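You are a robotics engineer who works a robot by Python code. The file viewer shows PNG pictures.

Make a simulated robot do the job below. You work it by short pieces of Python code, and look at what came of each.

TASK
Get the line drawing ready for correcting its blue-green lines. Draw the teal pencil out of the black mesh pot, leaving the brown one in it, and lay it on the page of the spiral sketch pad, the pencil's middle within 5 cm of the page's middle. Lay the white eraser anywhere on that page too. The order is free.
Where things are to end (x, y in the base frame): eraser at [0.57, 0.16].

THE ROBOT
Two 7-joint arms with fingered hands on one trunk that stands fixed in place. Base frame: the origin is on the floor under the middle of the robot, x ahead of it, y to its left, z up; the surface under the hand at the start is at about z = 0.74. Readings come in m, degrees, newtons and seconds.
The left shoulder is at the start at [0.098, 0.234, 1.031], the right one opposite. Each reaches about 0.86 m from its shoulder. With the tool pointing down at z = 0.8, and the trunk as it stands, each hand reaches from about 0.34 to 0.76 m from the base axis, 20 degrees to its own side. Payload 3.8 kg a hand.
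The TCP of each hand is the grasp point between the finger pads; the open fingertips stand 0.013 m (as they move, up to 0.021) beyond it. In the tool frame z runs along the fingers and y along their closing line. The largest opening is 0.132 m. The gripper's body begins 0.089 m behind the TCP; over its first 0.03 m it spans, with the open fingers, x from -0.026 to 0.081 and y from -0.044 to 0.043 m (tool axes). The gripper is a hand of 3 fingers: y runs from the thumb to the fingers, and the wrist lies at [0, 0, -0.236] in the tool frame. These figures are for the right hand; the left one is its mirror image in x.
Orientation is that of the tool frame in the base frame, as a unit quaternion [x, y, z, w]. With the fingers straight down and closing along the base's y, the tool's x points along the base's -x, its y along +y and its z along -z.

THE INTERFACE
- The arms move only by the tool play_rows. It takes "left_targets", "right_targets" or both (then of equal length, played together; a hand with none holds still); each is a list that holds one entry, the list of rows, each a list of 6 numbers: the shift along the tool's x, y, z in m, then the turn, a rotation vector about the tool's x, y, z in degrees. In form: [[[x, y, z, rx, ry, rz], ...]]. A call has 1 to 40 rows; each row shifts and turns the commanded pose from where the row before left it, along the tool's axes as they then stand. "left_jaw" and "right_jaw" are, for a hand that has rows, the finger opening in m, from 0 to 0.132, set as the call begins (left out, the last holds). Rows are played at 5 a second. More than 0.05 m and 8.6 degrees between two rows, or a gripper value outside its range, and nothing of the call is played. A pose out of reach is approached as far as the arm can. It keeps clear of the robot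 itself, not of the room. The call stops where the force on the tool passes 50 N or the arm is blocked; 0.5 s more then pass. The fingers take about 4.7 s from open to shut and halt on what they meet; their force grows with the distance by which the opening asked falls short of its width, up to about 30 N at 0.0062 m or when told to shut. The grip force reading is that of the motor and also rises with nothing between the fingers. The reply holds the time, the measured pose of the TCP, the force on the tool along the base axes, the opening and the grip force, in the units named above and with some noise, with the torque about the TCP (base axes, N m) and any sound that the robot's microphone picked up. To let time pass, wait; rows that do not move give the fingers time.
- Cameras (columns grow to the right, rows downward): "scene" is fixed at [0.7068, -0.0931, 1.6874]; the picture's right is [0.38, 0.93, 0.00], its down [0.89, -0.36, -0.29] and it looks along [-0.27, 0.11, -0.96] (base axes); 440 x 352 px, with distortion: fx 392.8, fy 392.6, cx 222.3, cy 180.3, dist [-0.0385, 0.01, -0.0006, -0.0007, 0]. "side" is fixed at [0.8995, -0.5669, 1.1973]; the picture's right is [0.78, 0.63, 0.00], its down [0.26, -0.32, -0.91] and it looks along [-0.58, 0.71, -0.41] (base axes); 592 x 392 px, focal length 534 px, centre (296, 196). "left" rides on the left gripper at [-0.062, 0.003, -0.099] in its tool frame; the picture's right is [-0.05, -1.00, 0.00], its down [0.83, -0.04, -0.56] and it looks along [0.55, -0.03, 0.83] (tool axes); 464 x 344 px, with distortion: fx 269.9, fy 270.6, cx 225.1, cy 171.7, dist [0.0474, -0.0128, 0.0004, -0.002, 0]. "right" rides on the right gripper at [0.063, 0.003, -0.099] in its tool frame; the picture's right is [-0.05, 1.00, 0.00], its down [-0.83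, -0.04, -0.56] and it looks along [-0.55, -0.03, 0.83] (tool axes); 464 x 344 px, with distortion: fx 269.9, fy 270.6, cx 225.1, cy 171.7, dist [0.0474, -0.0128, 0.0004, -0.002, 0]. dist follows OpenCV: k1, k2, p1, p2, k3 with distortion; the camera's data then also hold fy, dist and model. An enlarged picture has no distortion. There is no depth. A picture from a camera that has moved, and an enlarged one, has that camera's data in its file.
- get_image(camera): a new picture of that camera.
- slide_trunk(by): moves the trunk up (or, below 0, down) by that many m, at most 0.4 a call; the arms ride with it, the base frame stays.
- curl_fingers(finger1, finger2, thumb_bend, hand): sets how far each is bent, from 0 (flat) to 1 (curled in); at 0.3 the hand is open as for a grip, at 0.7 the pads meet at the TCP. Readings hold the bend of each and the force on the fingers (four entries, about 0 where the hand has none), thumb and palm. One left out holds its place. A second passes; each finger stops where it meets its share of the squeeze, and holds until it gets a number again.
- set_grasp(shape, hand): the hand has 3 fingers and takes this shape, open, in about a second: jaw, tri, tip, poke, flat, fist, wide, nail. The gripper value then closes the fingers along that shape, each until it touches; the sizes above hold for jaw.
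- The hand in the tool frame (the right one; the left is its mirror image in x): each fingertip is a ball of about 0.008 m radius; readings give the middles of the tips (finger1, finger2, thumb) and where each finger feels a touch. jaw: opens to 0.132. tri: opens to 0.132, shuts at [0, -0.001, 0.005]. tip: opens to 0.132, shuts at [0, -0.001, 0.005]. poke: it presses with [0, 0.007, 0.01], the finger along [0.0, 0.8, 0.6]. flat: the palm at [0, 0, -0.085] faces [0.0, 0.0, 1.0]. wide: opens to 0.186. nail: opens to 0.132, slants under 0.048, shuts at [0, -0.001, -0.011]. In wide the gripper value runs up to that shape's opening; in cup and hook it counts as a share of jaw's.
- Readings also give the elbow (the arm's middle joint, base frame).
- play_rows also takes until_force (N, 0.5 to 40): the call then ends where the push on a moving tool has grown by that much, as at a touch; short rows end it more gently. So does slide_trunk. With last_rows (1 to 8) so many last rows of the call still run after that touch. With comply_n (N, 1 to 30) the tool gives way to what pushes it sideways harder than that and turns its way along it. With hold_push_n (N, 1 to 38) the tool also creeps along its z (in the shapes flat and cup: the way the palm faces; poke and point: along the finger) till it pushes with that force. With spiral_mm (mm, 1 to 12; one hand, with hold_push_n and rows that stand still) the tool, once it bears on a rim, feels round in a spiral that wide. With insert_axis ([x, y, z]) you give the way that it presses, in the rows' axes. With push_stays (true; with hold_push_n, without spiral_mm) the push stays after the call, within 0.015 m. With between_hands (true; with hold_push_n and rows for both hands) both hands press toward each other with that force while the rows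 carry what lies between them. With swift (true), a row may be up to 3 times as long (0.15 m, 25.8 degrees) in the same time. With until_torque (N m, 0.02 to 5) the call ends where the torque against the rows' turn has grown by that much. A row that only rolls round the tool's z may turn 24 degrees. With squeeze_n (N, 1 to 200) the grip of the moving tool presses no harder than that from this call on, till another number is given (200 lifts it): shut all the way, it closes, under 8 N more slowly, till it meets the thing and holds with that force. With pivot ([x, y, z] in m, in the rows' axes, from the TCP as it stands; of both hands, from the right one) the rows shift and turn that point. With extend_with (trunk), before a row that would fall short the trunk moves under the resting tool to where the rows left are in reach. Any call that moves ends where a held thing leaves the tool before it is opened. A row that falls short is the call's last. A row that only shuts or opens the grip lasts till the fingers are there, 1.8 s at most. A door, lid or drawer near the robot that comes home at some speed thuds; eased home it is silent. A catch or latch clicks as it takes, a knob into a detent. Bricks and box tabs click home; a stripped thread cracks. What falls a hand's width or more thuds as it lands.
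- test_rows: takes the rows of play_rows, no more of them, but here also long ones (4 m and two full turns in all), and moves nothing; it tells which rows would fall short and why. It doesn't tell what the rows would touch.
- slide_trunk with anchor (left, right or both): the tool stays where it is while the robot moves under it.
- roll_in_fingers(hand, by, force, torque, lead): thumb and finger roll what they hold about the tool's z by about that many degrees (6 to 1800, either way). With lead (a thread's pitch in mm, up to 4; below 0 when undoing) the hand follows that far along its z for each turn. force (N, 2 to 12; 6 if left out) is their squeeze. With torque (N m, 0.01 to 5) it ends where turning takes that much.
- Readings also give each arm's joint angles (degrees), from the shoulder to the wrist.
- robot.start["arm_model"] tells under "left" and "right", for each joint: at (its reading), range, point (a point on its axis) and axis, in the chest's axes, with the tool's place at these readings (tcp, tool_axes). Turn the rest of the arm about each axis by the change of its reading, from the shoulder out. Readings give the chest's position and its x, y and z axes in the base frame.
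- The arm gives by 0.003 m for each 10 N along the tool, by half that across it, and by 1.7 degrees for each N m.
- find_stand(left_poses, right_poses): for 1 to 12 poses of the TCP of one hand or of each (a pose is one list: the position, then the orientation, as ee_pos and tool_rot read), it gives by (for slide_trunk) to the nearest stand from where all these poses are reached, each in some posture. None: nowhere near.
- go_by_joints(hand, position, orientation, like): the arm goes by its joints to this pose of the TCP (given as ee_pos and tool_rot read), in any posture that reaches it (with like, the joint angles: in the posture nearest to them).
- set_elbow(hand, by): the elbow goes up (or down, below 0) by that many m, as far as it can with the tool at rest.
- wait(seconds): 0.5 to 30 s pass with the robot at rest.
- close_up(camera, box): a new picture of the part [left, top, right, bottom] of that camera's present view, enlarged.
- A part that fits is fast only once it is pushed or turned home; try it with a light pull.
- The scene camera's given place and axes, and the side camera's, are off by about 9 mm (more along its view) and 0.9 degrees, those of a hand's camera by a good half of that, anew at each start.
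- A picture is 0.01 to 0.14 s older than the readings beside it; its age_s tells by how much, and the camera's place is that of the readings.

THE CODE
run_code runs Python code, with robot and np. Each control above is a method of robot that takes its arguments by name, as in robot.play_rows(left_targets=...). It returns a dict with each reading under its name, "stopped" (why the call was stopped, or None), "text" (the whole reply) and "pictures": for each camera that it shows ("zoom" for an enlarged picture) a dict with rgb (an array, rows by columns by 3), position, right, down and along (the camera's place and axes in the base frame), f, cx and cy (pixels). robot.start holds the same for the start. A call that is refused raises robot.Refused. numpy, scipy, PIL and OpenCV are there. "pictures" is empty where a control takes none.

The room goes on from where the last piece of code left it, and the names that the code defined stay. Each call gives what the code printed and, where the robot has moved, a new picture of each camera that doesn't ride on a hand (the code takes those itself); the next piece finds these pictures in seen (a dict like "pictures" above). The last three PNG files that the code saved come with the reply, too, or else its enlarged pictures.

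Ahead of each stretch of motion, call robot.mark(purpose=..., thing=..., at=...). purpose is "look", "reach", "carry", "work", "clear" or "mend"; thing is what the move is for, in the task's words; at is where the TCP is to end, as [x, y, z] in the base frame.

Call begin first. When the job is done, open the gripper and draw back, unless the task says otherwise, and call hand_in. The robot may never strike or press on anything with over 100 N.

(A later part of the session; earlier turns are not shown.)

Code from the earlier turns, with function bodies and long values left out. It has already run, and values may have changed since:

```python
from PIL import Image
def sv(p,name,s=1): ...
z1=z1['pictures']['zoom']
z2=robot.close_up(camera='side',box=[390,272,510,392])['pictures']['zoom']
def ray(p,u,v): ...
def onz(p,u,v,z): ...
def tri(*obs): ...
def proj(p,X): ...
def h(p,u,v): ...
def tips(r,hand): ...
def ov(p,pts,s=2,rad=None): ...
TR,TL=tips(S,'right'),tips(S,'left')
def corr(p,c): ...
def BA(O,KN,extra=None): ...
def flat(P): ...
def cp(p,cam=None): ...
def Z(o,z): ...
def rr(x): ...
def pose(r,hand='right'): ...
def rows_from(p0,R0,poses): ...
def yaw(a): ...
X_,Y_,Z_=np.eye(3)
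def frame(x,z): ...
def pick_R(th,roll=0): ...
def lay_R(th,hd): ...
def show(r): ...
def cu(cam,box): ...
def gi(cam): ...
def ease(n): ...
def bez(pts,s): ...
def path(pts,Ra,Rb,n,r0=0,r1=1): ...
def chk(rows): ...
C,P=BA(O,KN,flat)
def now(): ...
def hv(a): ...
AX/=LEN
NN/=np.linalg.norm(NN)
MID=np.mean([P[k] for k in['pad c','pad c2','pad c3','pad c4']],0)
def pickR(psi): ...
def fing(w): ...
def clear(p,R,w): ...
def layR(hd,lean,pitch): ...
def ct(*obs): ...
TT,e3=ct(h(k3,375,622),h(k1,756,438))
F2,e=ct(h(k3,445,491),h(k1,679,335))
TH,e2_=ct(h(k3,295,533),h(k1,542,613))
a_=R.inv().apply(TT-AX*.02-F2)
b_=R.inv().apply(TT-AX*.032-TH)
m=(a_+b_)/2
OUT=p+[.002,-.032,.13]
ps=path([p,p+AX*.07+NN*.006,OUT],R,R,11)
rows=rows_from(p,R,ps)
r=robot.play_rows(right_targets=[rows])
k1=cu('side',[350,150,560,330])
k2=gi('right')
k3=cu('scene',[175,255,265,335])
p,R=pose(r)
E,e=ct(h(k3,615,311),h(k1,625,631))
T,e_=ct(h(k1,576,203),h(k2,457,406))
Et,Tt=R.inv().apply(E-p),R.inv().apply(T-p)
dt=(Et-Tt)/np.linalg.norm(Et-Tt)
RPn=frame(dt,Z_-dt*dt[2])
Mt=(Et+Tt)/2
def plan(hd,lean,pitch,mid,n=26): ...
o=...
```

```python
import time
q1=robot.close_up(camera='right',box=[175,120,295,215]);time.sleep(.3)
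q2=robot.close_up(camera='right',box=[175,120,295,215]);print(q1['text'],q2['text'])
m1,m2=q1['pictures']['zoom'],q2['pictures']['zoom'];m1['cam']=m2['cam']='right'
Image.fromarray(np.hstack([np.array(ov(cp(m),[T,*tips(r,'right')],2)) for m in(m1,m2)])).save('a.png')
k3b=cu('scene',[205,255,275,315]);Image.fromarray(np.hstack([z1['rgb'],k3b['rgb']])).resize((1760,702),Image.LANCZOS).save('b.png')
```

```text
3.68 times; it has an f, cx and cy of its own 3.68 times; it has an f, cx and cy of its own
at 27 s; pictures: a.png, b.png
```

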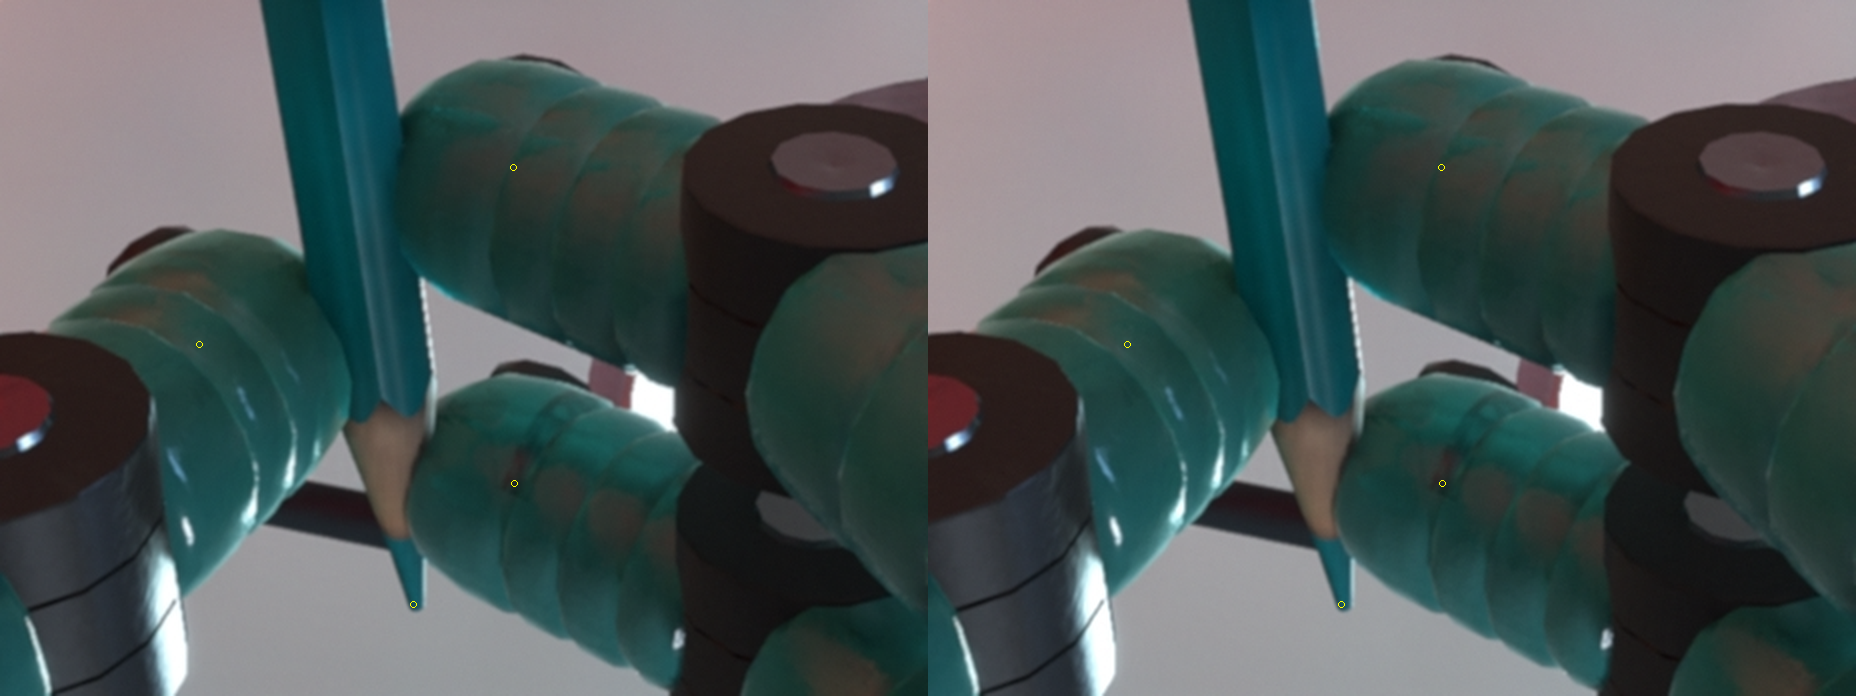

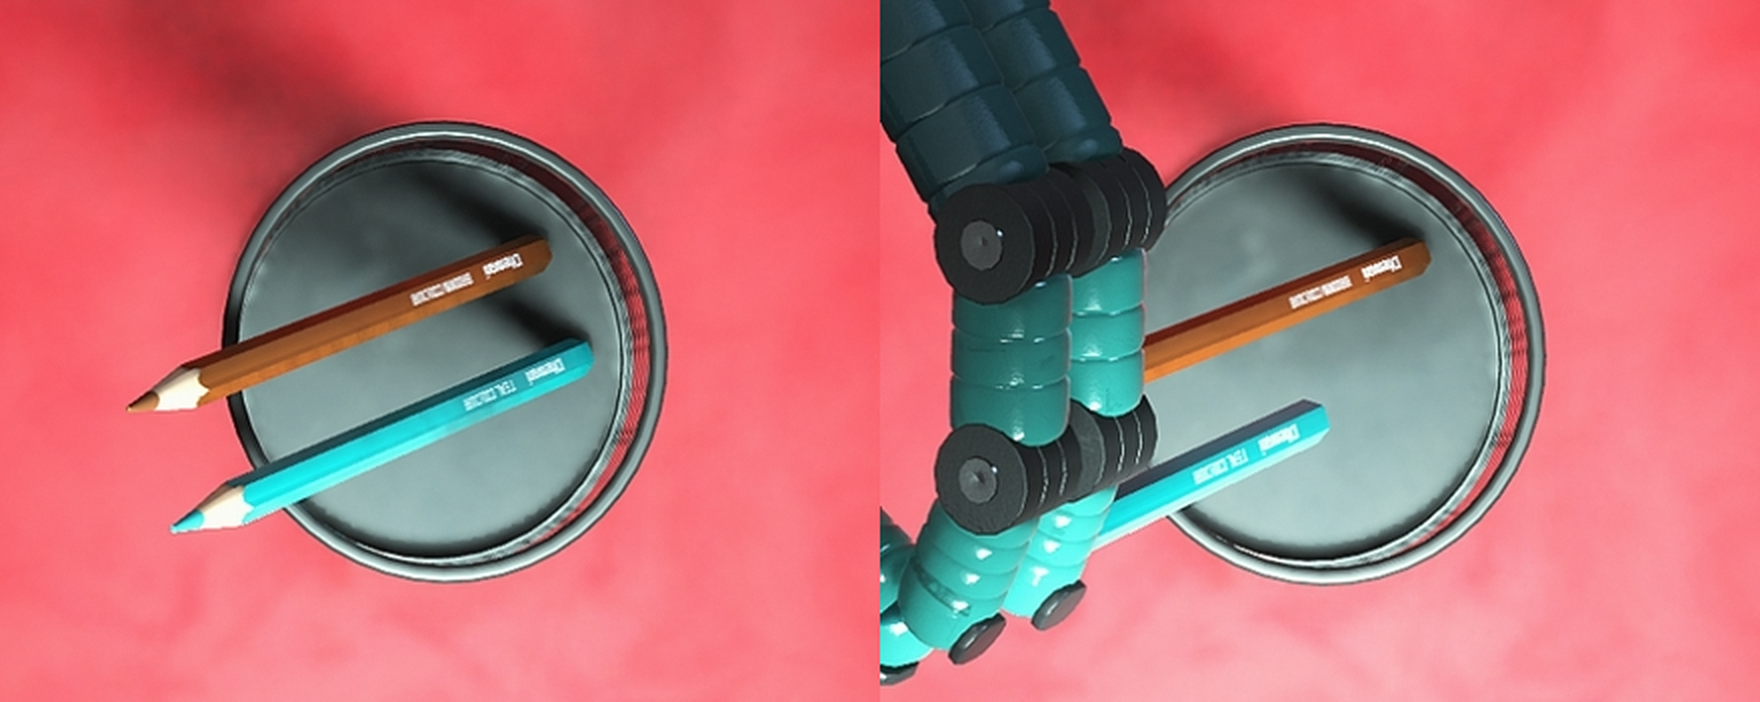

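```python
r=robot.wait(seconds=.5);show(r)
m3=cu('right',[175,120,295,215])
Image.fromarray(np.hstack([np.array(ov(cp(m),[],2)) for m in(m1,m3)])).save('a.png')
```

```text
stopped None t 27.7
right_ee_pos: [0.7224, -0.1314, 0.9812]
right_tool_rot: [0.207, 0.684, 0.183, 0.675]
right_contact_force: [0.8, 0.2, -0.1]
right_mean force: [-0.38, 0.32, 0.32]
right_torque: [-0.01, 0.01, -0.02]
right_width: 0.0028
right_grip_force: 6.6
right_shape: tip
right_bend: [0.7, 0.7, 0.68]
right_finger forces: [3.7, 3.4, 0.1, 0.1, 6.8, 0.0]
right_fingertips: [[0.0119, 0.0083, 0.0044], [-0.012, 0.0081, 0.0048], [0.0004, -0.0115, 0.0042]]
right_touch: [[0.0114, 0.0027, 0.0043], [-0.0107, 0.0021, 0.0043], [0.0001, -0.0037, 0.0043]]
right_joint angles: [134.6, 58.6, -112.3, 109.5, 4.2, -75.2, 62.0]
right_elbow: [0.3803, -0.3645, 1.1274]
trunk travel left (down, up): [-0.326, 0.156]
chest position: [0.0509, -0.0006, 1.0262]
at 28 s; pictures: scene, side, a.png
```

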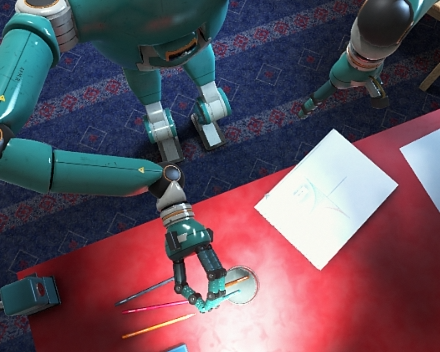

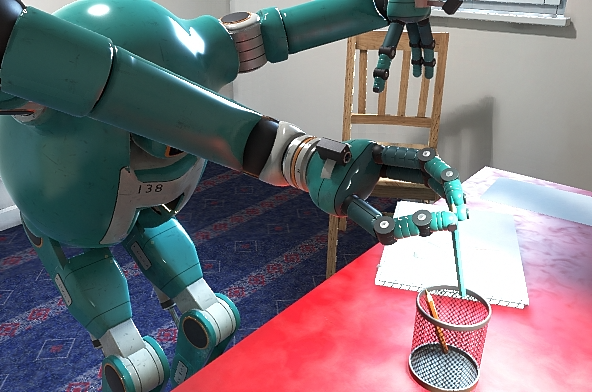

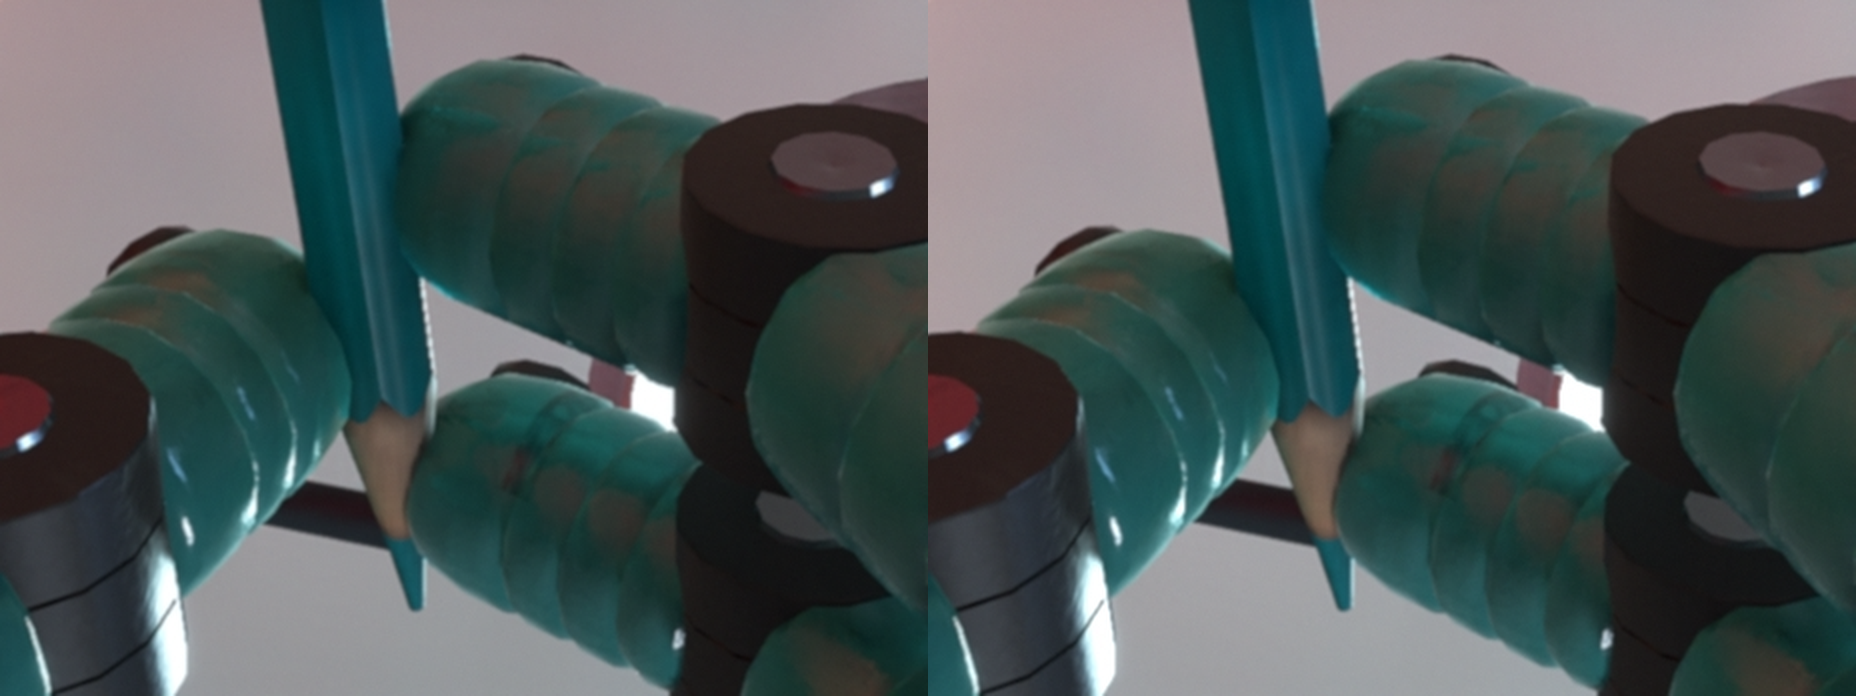

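```python
p,R=pose(r)
_,_,L,RL,_=plan(113,14,3,[.608,.222]);H=L+[0,0,.012]
ps=path([p,p+[-.02,.12,.025],H+[0,-.03,.10],H],R,RL,25,0,.88)
rows=rows_from(p,R,ps+[(L-[0,0,.004],RL)]);chk(rows)
dl=min(np.linalg.norm(q+Q.apply([0,0,-.236])-(TL[2]+[0,0,k])) for q,Q in ps for k in(0,.02,.04));print(dl,[round((q+Q.apply(Et))[2],3) for q,Q in ps[:10]])
t=robot.test_rows(right_targets=[rows])['text'];print(t)
if t.startswith('every') and dl>.088:
    robot.mark(purpose='carry',thing='teal pencil',at=[float(v) for v in L])
    r=robot.play_rows(right_targets=[rows[:-1]]);show(r)
    k1=cu('side',[385,185,525,290]);k2=gi('right');k3=cu('scene',[275,145,385,245])
    sv(k1,'a.png',2);sv(k2,'b.png',2);sv(k3,'c.png',2)
```

```text
rows 27 max step 0.0238 5.68
113 14 [0.6298 0.1684 0.7685] end [0.5758 0.2978 0.7545] tip [0.6402 0.1462 0.7631] wrist [0.5714 0.1597 0.997 ] 0.616703513090074 every row is in reach

rows 26 max step 0.0251 5.89
0.09704487085389754 [np.float64(0.857), np.float64(0.858), np.float64(0.861), np.float64(0.863), np.float64(0.866), np.float64(0.868), np.float64(0.869), np.float64(0.87), np.float64(0.869), np.float64(0.868)]
every row is in reach
right fingertips at the last pose, as now bent (base frame): [[0.634, 0.183, 0.763], [0.642, 0.16, 0.764], [0.621, 0.165, 0.76]]
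stopped None t 33.1
right_ee_pos: [0.6303, 0.1679, 0.7825]
right_tool_rot: [0.571, 0.811, 0.088, 0.092]
right_contact_force: [-0.2, 0.0, -0.6]
right_torque: [-0.01, 0.0, 0.02]
right_width: 0.0028
right_grip_force: 7.5
right_shape: tip
right_bend: [0.7, 0.7, 0.68]
right_finger forces: [3.4, 3.4, 0.0, 0.0, 6.8, 0.0]
right_fingertips: [[0.0119, 0.0083, 0.0044], [-0.012, 0.0081, 0.0048], [0.0004, -0.0115, 0.0042]]
right_touch: [[0.0112, 0.0021, 0.0054], [-0.0117, 0.0022, 0.0036], [0.0005, -0.0034, 0.0043]]
right_joint angles: [125.6, 0.7, -80.0, 29.0, 83.2, -77.0, 36.6]
right_elbow: [0.3728, -0.0672, 1.0267]
right joints allow a turn about the tool's z of: [130.0, -210.0]
trunk travel left (down, up): [-0.326, 0.156]
chest position: [0.0509, -0.0006, 1.0261]
at 33 s; pictures: scene, side, a.png, b.png, c.png
```

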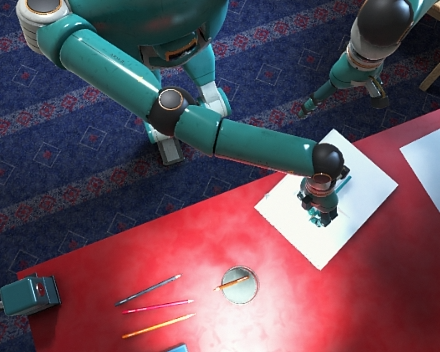

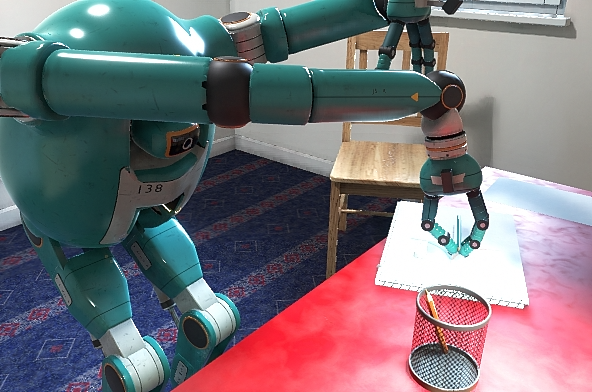

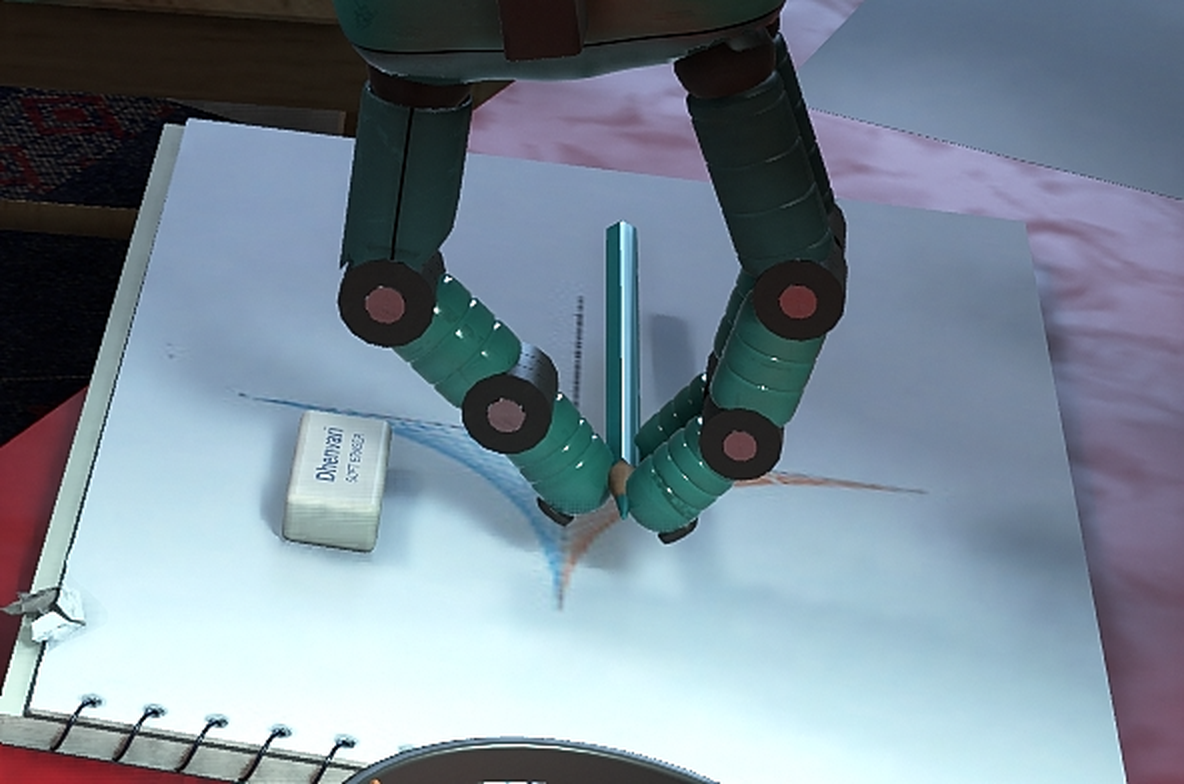

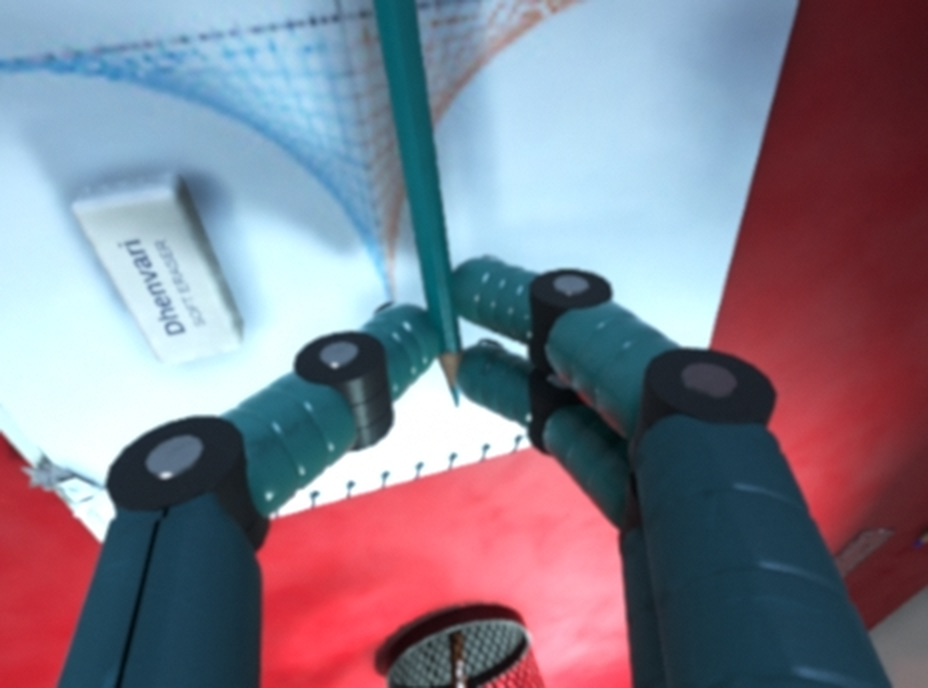

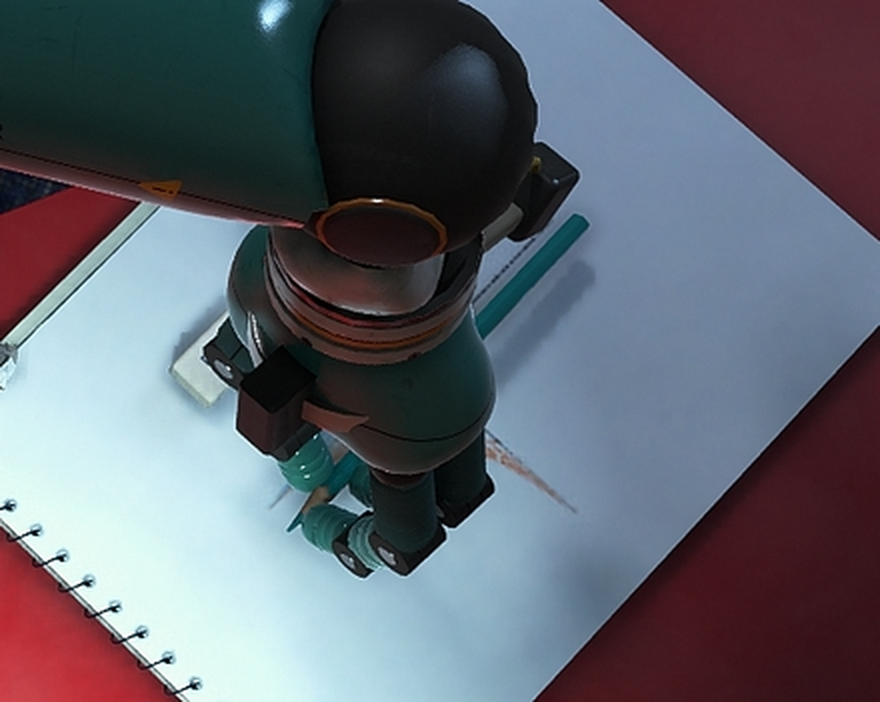

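```python
p,R=pose(r);tgt=p+[0,0,-.0155]
rows=rows_from(p,R,[(p+(tgt-p)*k,R) for k in (.28,.55,.73,.85,.93,1)])
r=robot.play_rows(right_targets=[rows],until_force=2);show(r)
k0=cu('side',[385,185,525,290]);sv(k0,'a.png')
if r['right_ee_pos'][2]<.771:
    p,R=pose(r)
    robot.mark(purpose='clear',thing='teal pencil',at=[float(v) for v in p])
    r=robot.play_rows(right_targets=[rows_from(p,R,[(p+[0,0,.0005],R),(p+[0,0,.0012],R),(p+[0,0,.002],R)])],right_jaw=.018);show(r)
k1=cu('side',[385,185,525,290]);k2=gi('right')
sv(k1,'b.png',2);sv(k2,'c.png',2)
```

```text
stopped stopped in row 6 (right hand): the force on the tool changed by as much as was asked; the commanded pose now lies on the row's line, as far along as the tool got t 35.1
right_ee_pos: [0.6299, 0.1674, 0.7676]
right_tool_rot: [0.571, 0.811, 0.088, 0.092]
right_contact_force: [0.2, -0.2, 0.2]
right_torque: [-0.03, 0.03, 0.03]
right_width: 0.0032
right_grip_force: 7.2
right_shape: tip
right_bend: [0.7, 0.7, 0.68]
right_finger forces: [3.7, 3.4, 0.0, 0.1, 7.2, 0.0]
right_fingertips: [[0.0119, 0.0083, 0.0044], [-0.012, 0.0081, 0.0048], [0.0004, -0.0115, 0.0042]]
right_touch: [[0.0109, 0.0022, 0.0043], [-0.0113, 0.0018, 0.0038], [0.0006, -0.005, 0.0038]]
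right_joint angles: [124.2, 0.2, -80.2, 28.8, 82.3, -75.8, 36.8]
right_elbow: [0.375, -0.0664, 1.019]
right joints allow a turn about the tool's z of: [130.0, -210.0]
trunk travel left (down, up): [-0.325, 0.156]
chest position: [0.0509, -0.0006, 1.0261]
stopped in row 6 (right hand): the force on the tool changed by as much as was asked; the commanded pose now lies on the row's line, as far along as the tool got
stopped None t 36.5
right_ee_pos: [0.6304, 0.1681, 0.7698]
right_tool_rot: [0.571, 0.811, 0.086, 0.093]
right_contact_force: [1.6, -0.2, 1.3]
right_torque: [-0.04, 0.04, 0.02]
right_width: 0.0191
right_grip_force: 0.1
right_shape: tip
right_bend: [0.64, 0.65, 0.64]
right_finger forces: [0.0, 0.2, 0.0, 0.1, 0.4, 0.1]
right_fingertips: [[0.0116, 0.017, 0.0053], [-0.012, 0.0171, 0.0042], [0.0001, -0.0176, 0.0041]]
right_touch: [-, -, [0.0049, -0.0196, 0.0132]]
right_joint angles: [124.4, -0.1, -80.0, 28.0, 82.3, -75.9, 36.4]
right_elbow: [0.3743, -0.0633, 1.0172]
right joints allow a turn about the tool's z of: [130.0, -210.0]
trunk travel left (down, up): [-0.325, 0.156]
chest position: [0.0509, -0.0006, 1.0261]
at 37 s; pictures: scene, side, a.png, b.png, c.png
```

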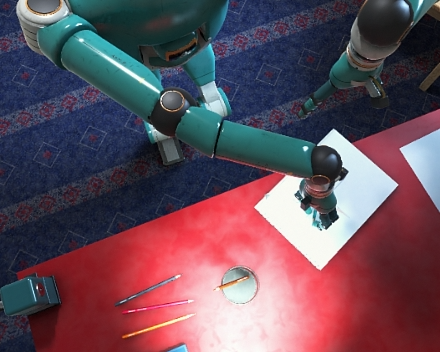

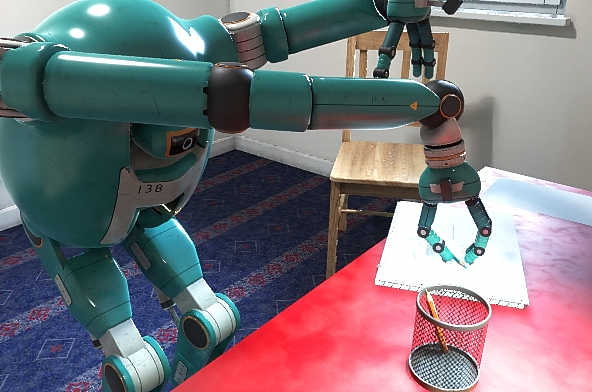

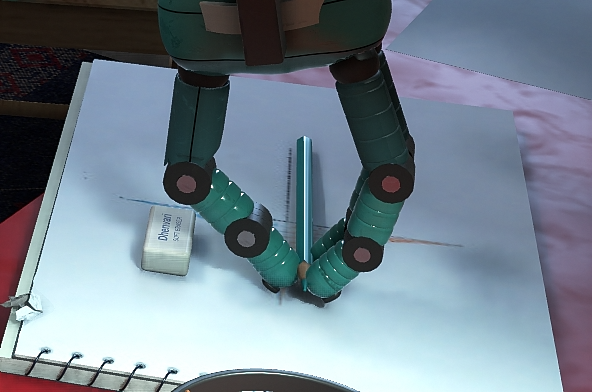

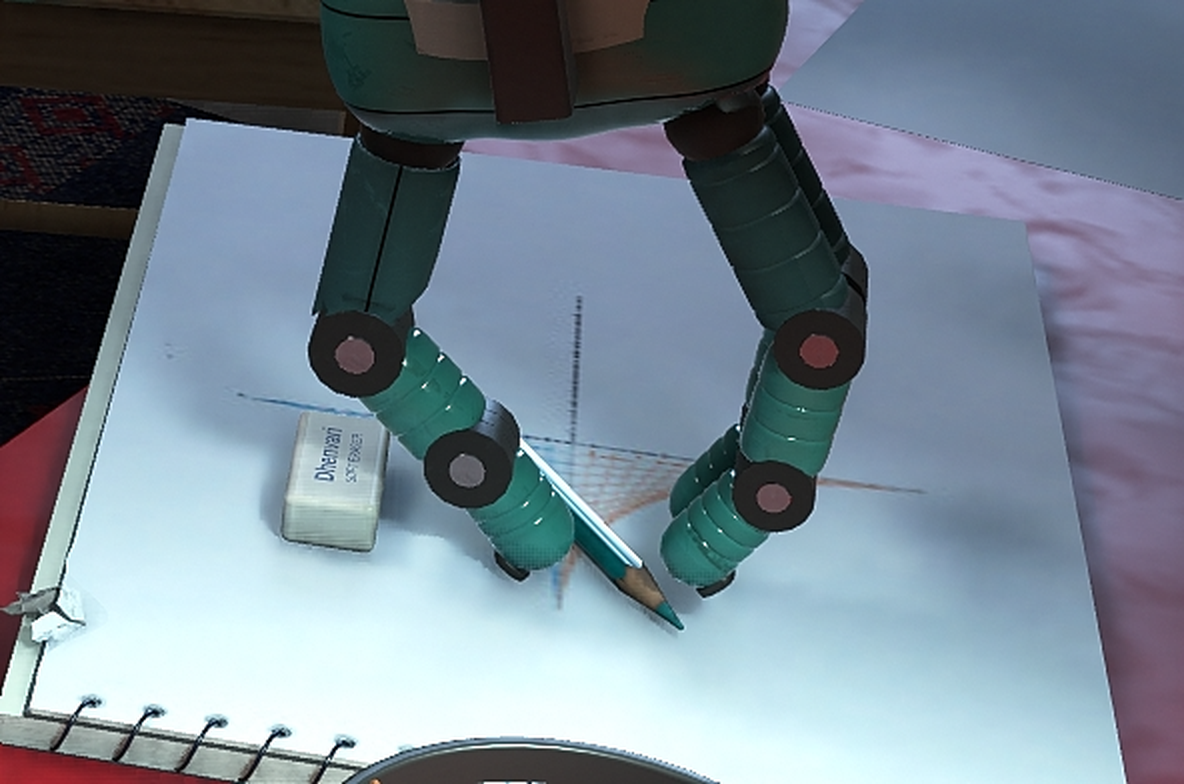

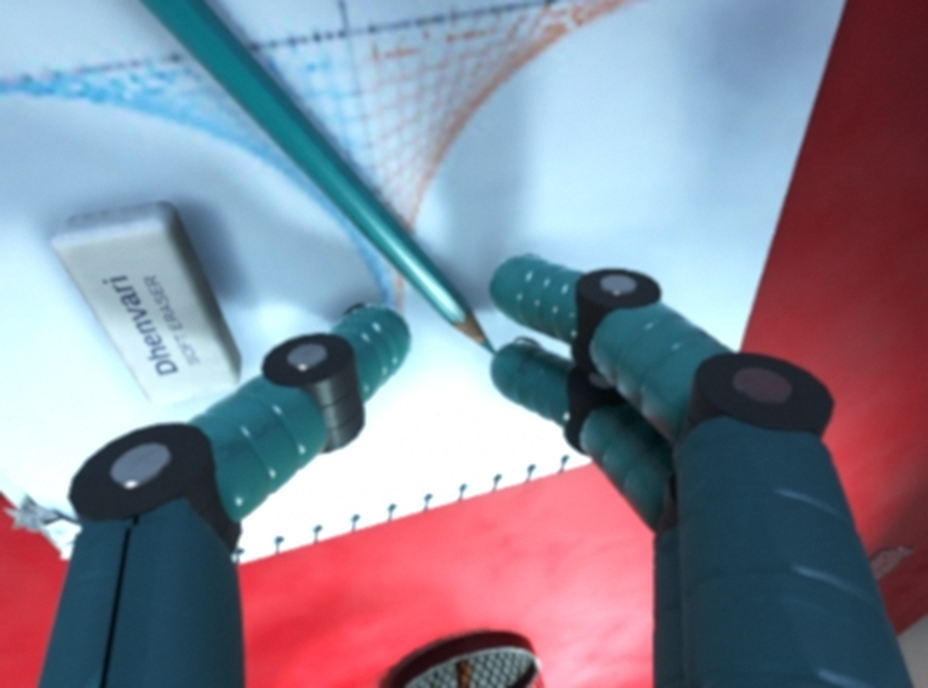

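```python
A=Z(h(k1,682,629),.753);B=Z(h(k2,172,0),.753);A2=Z(h(k2,467,327),.753);d=(B-A2)/np.linalg.norm(B-A2)
M=A+d*.082;print(A,B,A2,np.degrees(np.arctan2(d[1],d[0])),M,np.linalg.norm((M-MID)[:2]))
k3=cu('scene',[275,145,385,245]);ov(cp(k3),[A,M,A+d*.164,MID],2).save('a.png');sv(gi('right'),'b.png',2)
```

```text
[0.6512 0.1569 0.753 ] [0.5699 0.2196 0.753 ] [0.6398 0.1648 0.753 ] 141.92729914810138 [0.5867 0.2074 0.753 ] 0.023614374965908472
at 37 s; pictures: a.png, b.png
```

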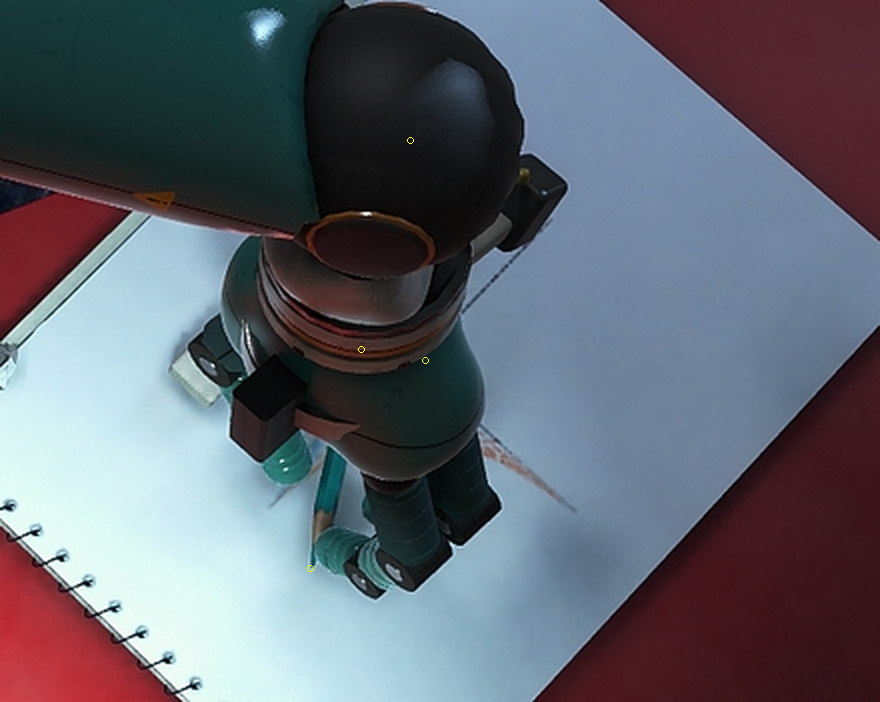

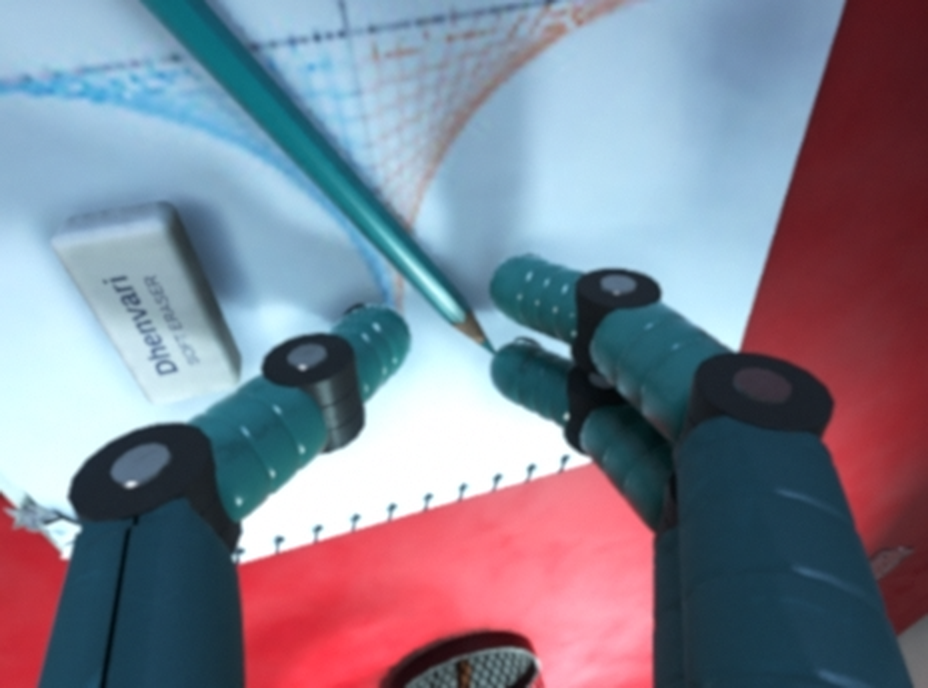

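```python
p,R=pose(r);END=np.array([.52,-.09,.93])
ps=path([p,p+[0,0,.09],[.58,.05,.91],END],R,yaw(-70),15,.25,1)
rows=rows_from(p,R,ps);chk(rows)
dl=min(np.linalg.norm(q+Q.apply([0,0,-.236])-(TL[2]+[0,0,k])) for q,Q in ps for k in(0,.02,.04));print(dl,[q for q,_ in ps[:4]])
t=robot.test_rows(right_targets=[rows])['text'];print(t)
if t.startswith('every') and dl>.088:
    robot.mark(purpose='clear',thing='teal pencil',at=END.tolist())
    r=robot.play_rows(right_targets=[rows],right_jaw=.10);show(r)
    k1=cu('side',[365,190,545,315]);k3=cu('scene',[240,120,420,280]);k4=cu('side',[390,272,510,392])
    sv(k1,'a.png',2);ov(cp(k3),[MID,[.57,.16,.761]],2).save('b.png');Image.fromarray(np.hstack([z2['rgb'],k4['rgb']])).save('c.png')
```

```text
rows 15 max step 0.0364 2.02
0.10173325487231213 [array([0.6304, 0.168 , 0.7736]), array([0.6299, 0.167 , 0.7848]), array([0.628 , 0.1625, 0.8023]), array([0.6235, 0.1519, 0.8236])]
every row is in reach
right fingertips at the last pose, as now bent (base frame): [[0.53, -0.073, 0.924], [0.539, -0.095, 0.924], [0.502, -0.096, 0.925]]
stopped None t 39.9
right_ee_pos: [0.5185, -0.0897, 0.9299]
right_tool_rot: [0.574, 0.819, -0.001, 0.0]
right_contact_force: [0.1, -0.2, -0.6]
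right_torque: [-0.01, 0.02, 0.02]
right_width: 0.0995
right_grip_force: 0.1
right_shape: tip
right_bend: [0.4, 0.4, 0.4]
right_finger forces: [0.0, 0.1, 0.0, 0.0, 0.1, 0.1]
right_fingertips: [[0.0129, 0.0576, 0.0046], [-0.0123, 0.0578, 0.0051], [0.0, -0.0588, 0.0036]]
right_joint angles: [125.8, 55.1, -68.7, 94.8, 103.0, -100.6, 49.8]
right_elbow: [0.3911, -0.3546, 1.1046]
right joints allow a turn about the tool's z of: [120.0, -220.0]
trunk travel left (down, up): [-0.325, 0.156]
chest position: [0.051, -0.0006, 1.0261]
at 40 s; pictures: scene, side, a.png, b.png, c.png
```

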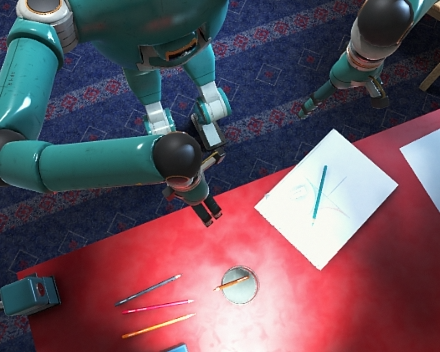

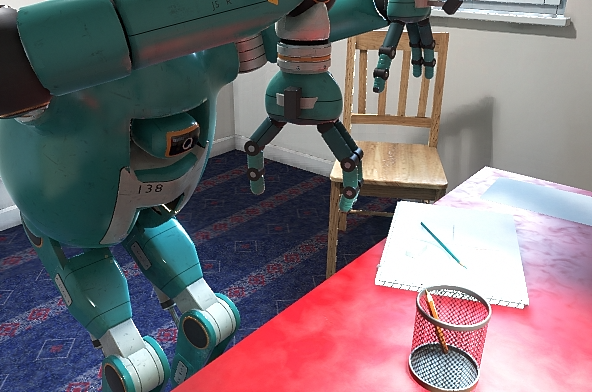

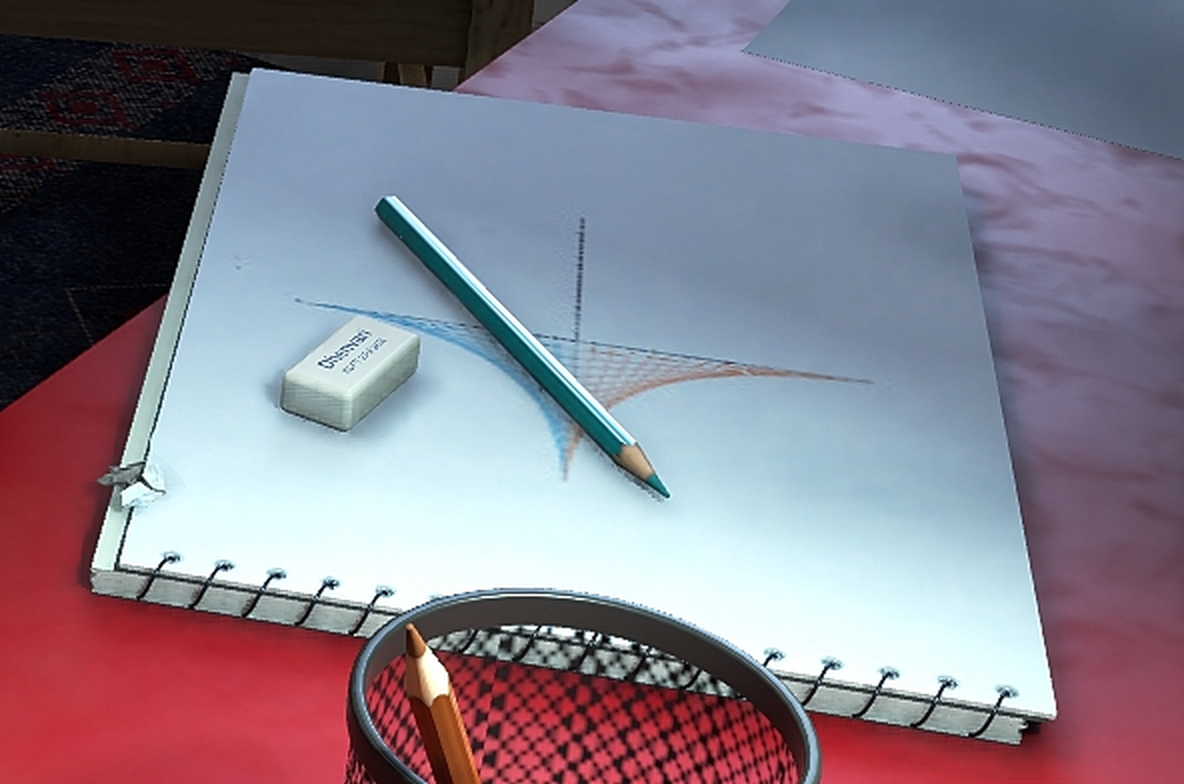

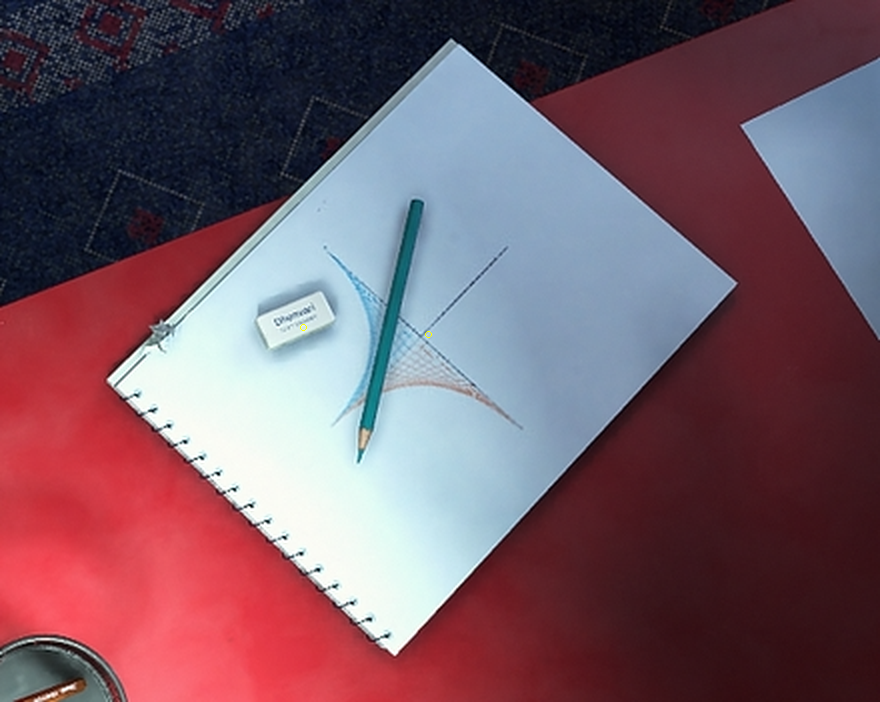

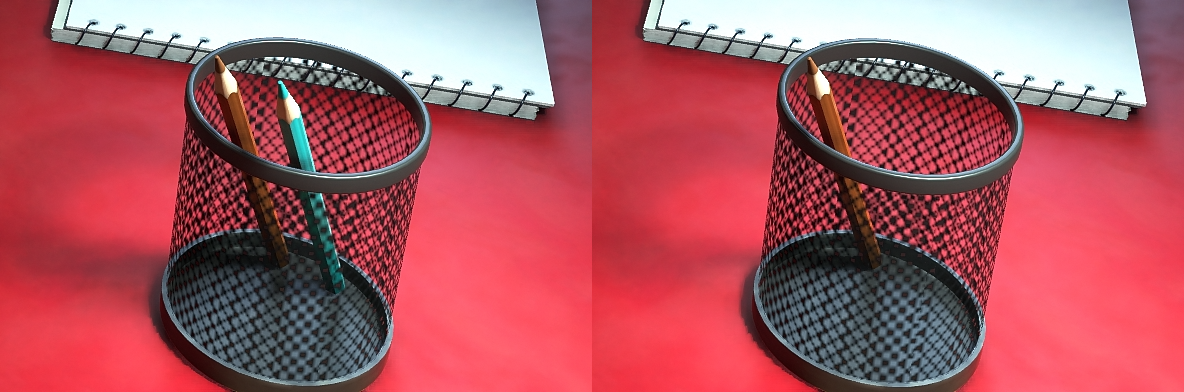

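```python
A,_=ct(h(k3,359,462),h(k1,668,496));B,_=ct(h(k3,417,200),h(k1,386,206));M=(A+B)/2
print(A,B,M,np.linalg.norm(A-B),np.linalg.norm((M-MID)[:2]))
Ec,_=ct(h(k3,296,320),h(k1,351,356));print(Ec,np.linalg.norm(Ec[:2]-[.57,.16]))
a_,b_=Z(h(k3,269,348),.76),Z(h(k3,335,321),.76);print(np.degrees(np.arctan2(*(b_-a_)[1::-1])))
```

```text
[0.6506 0.1586 0.7522] [0.5232 0.2561 0.7532] [0.5869 0.2074 0.7527] 0.1603618445166087 0.023581668587343268
[0.5636 0.1579 0.7605] 0.006700173016808345
90.6790283437943
at 40 s; pictures: none, as the robot has not moved
```

Request:
hand_in()

```text
Handed in.
```

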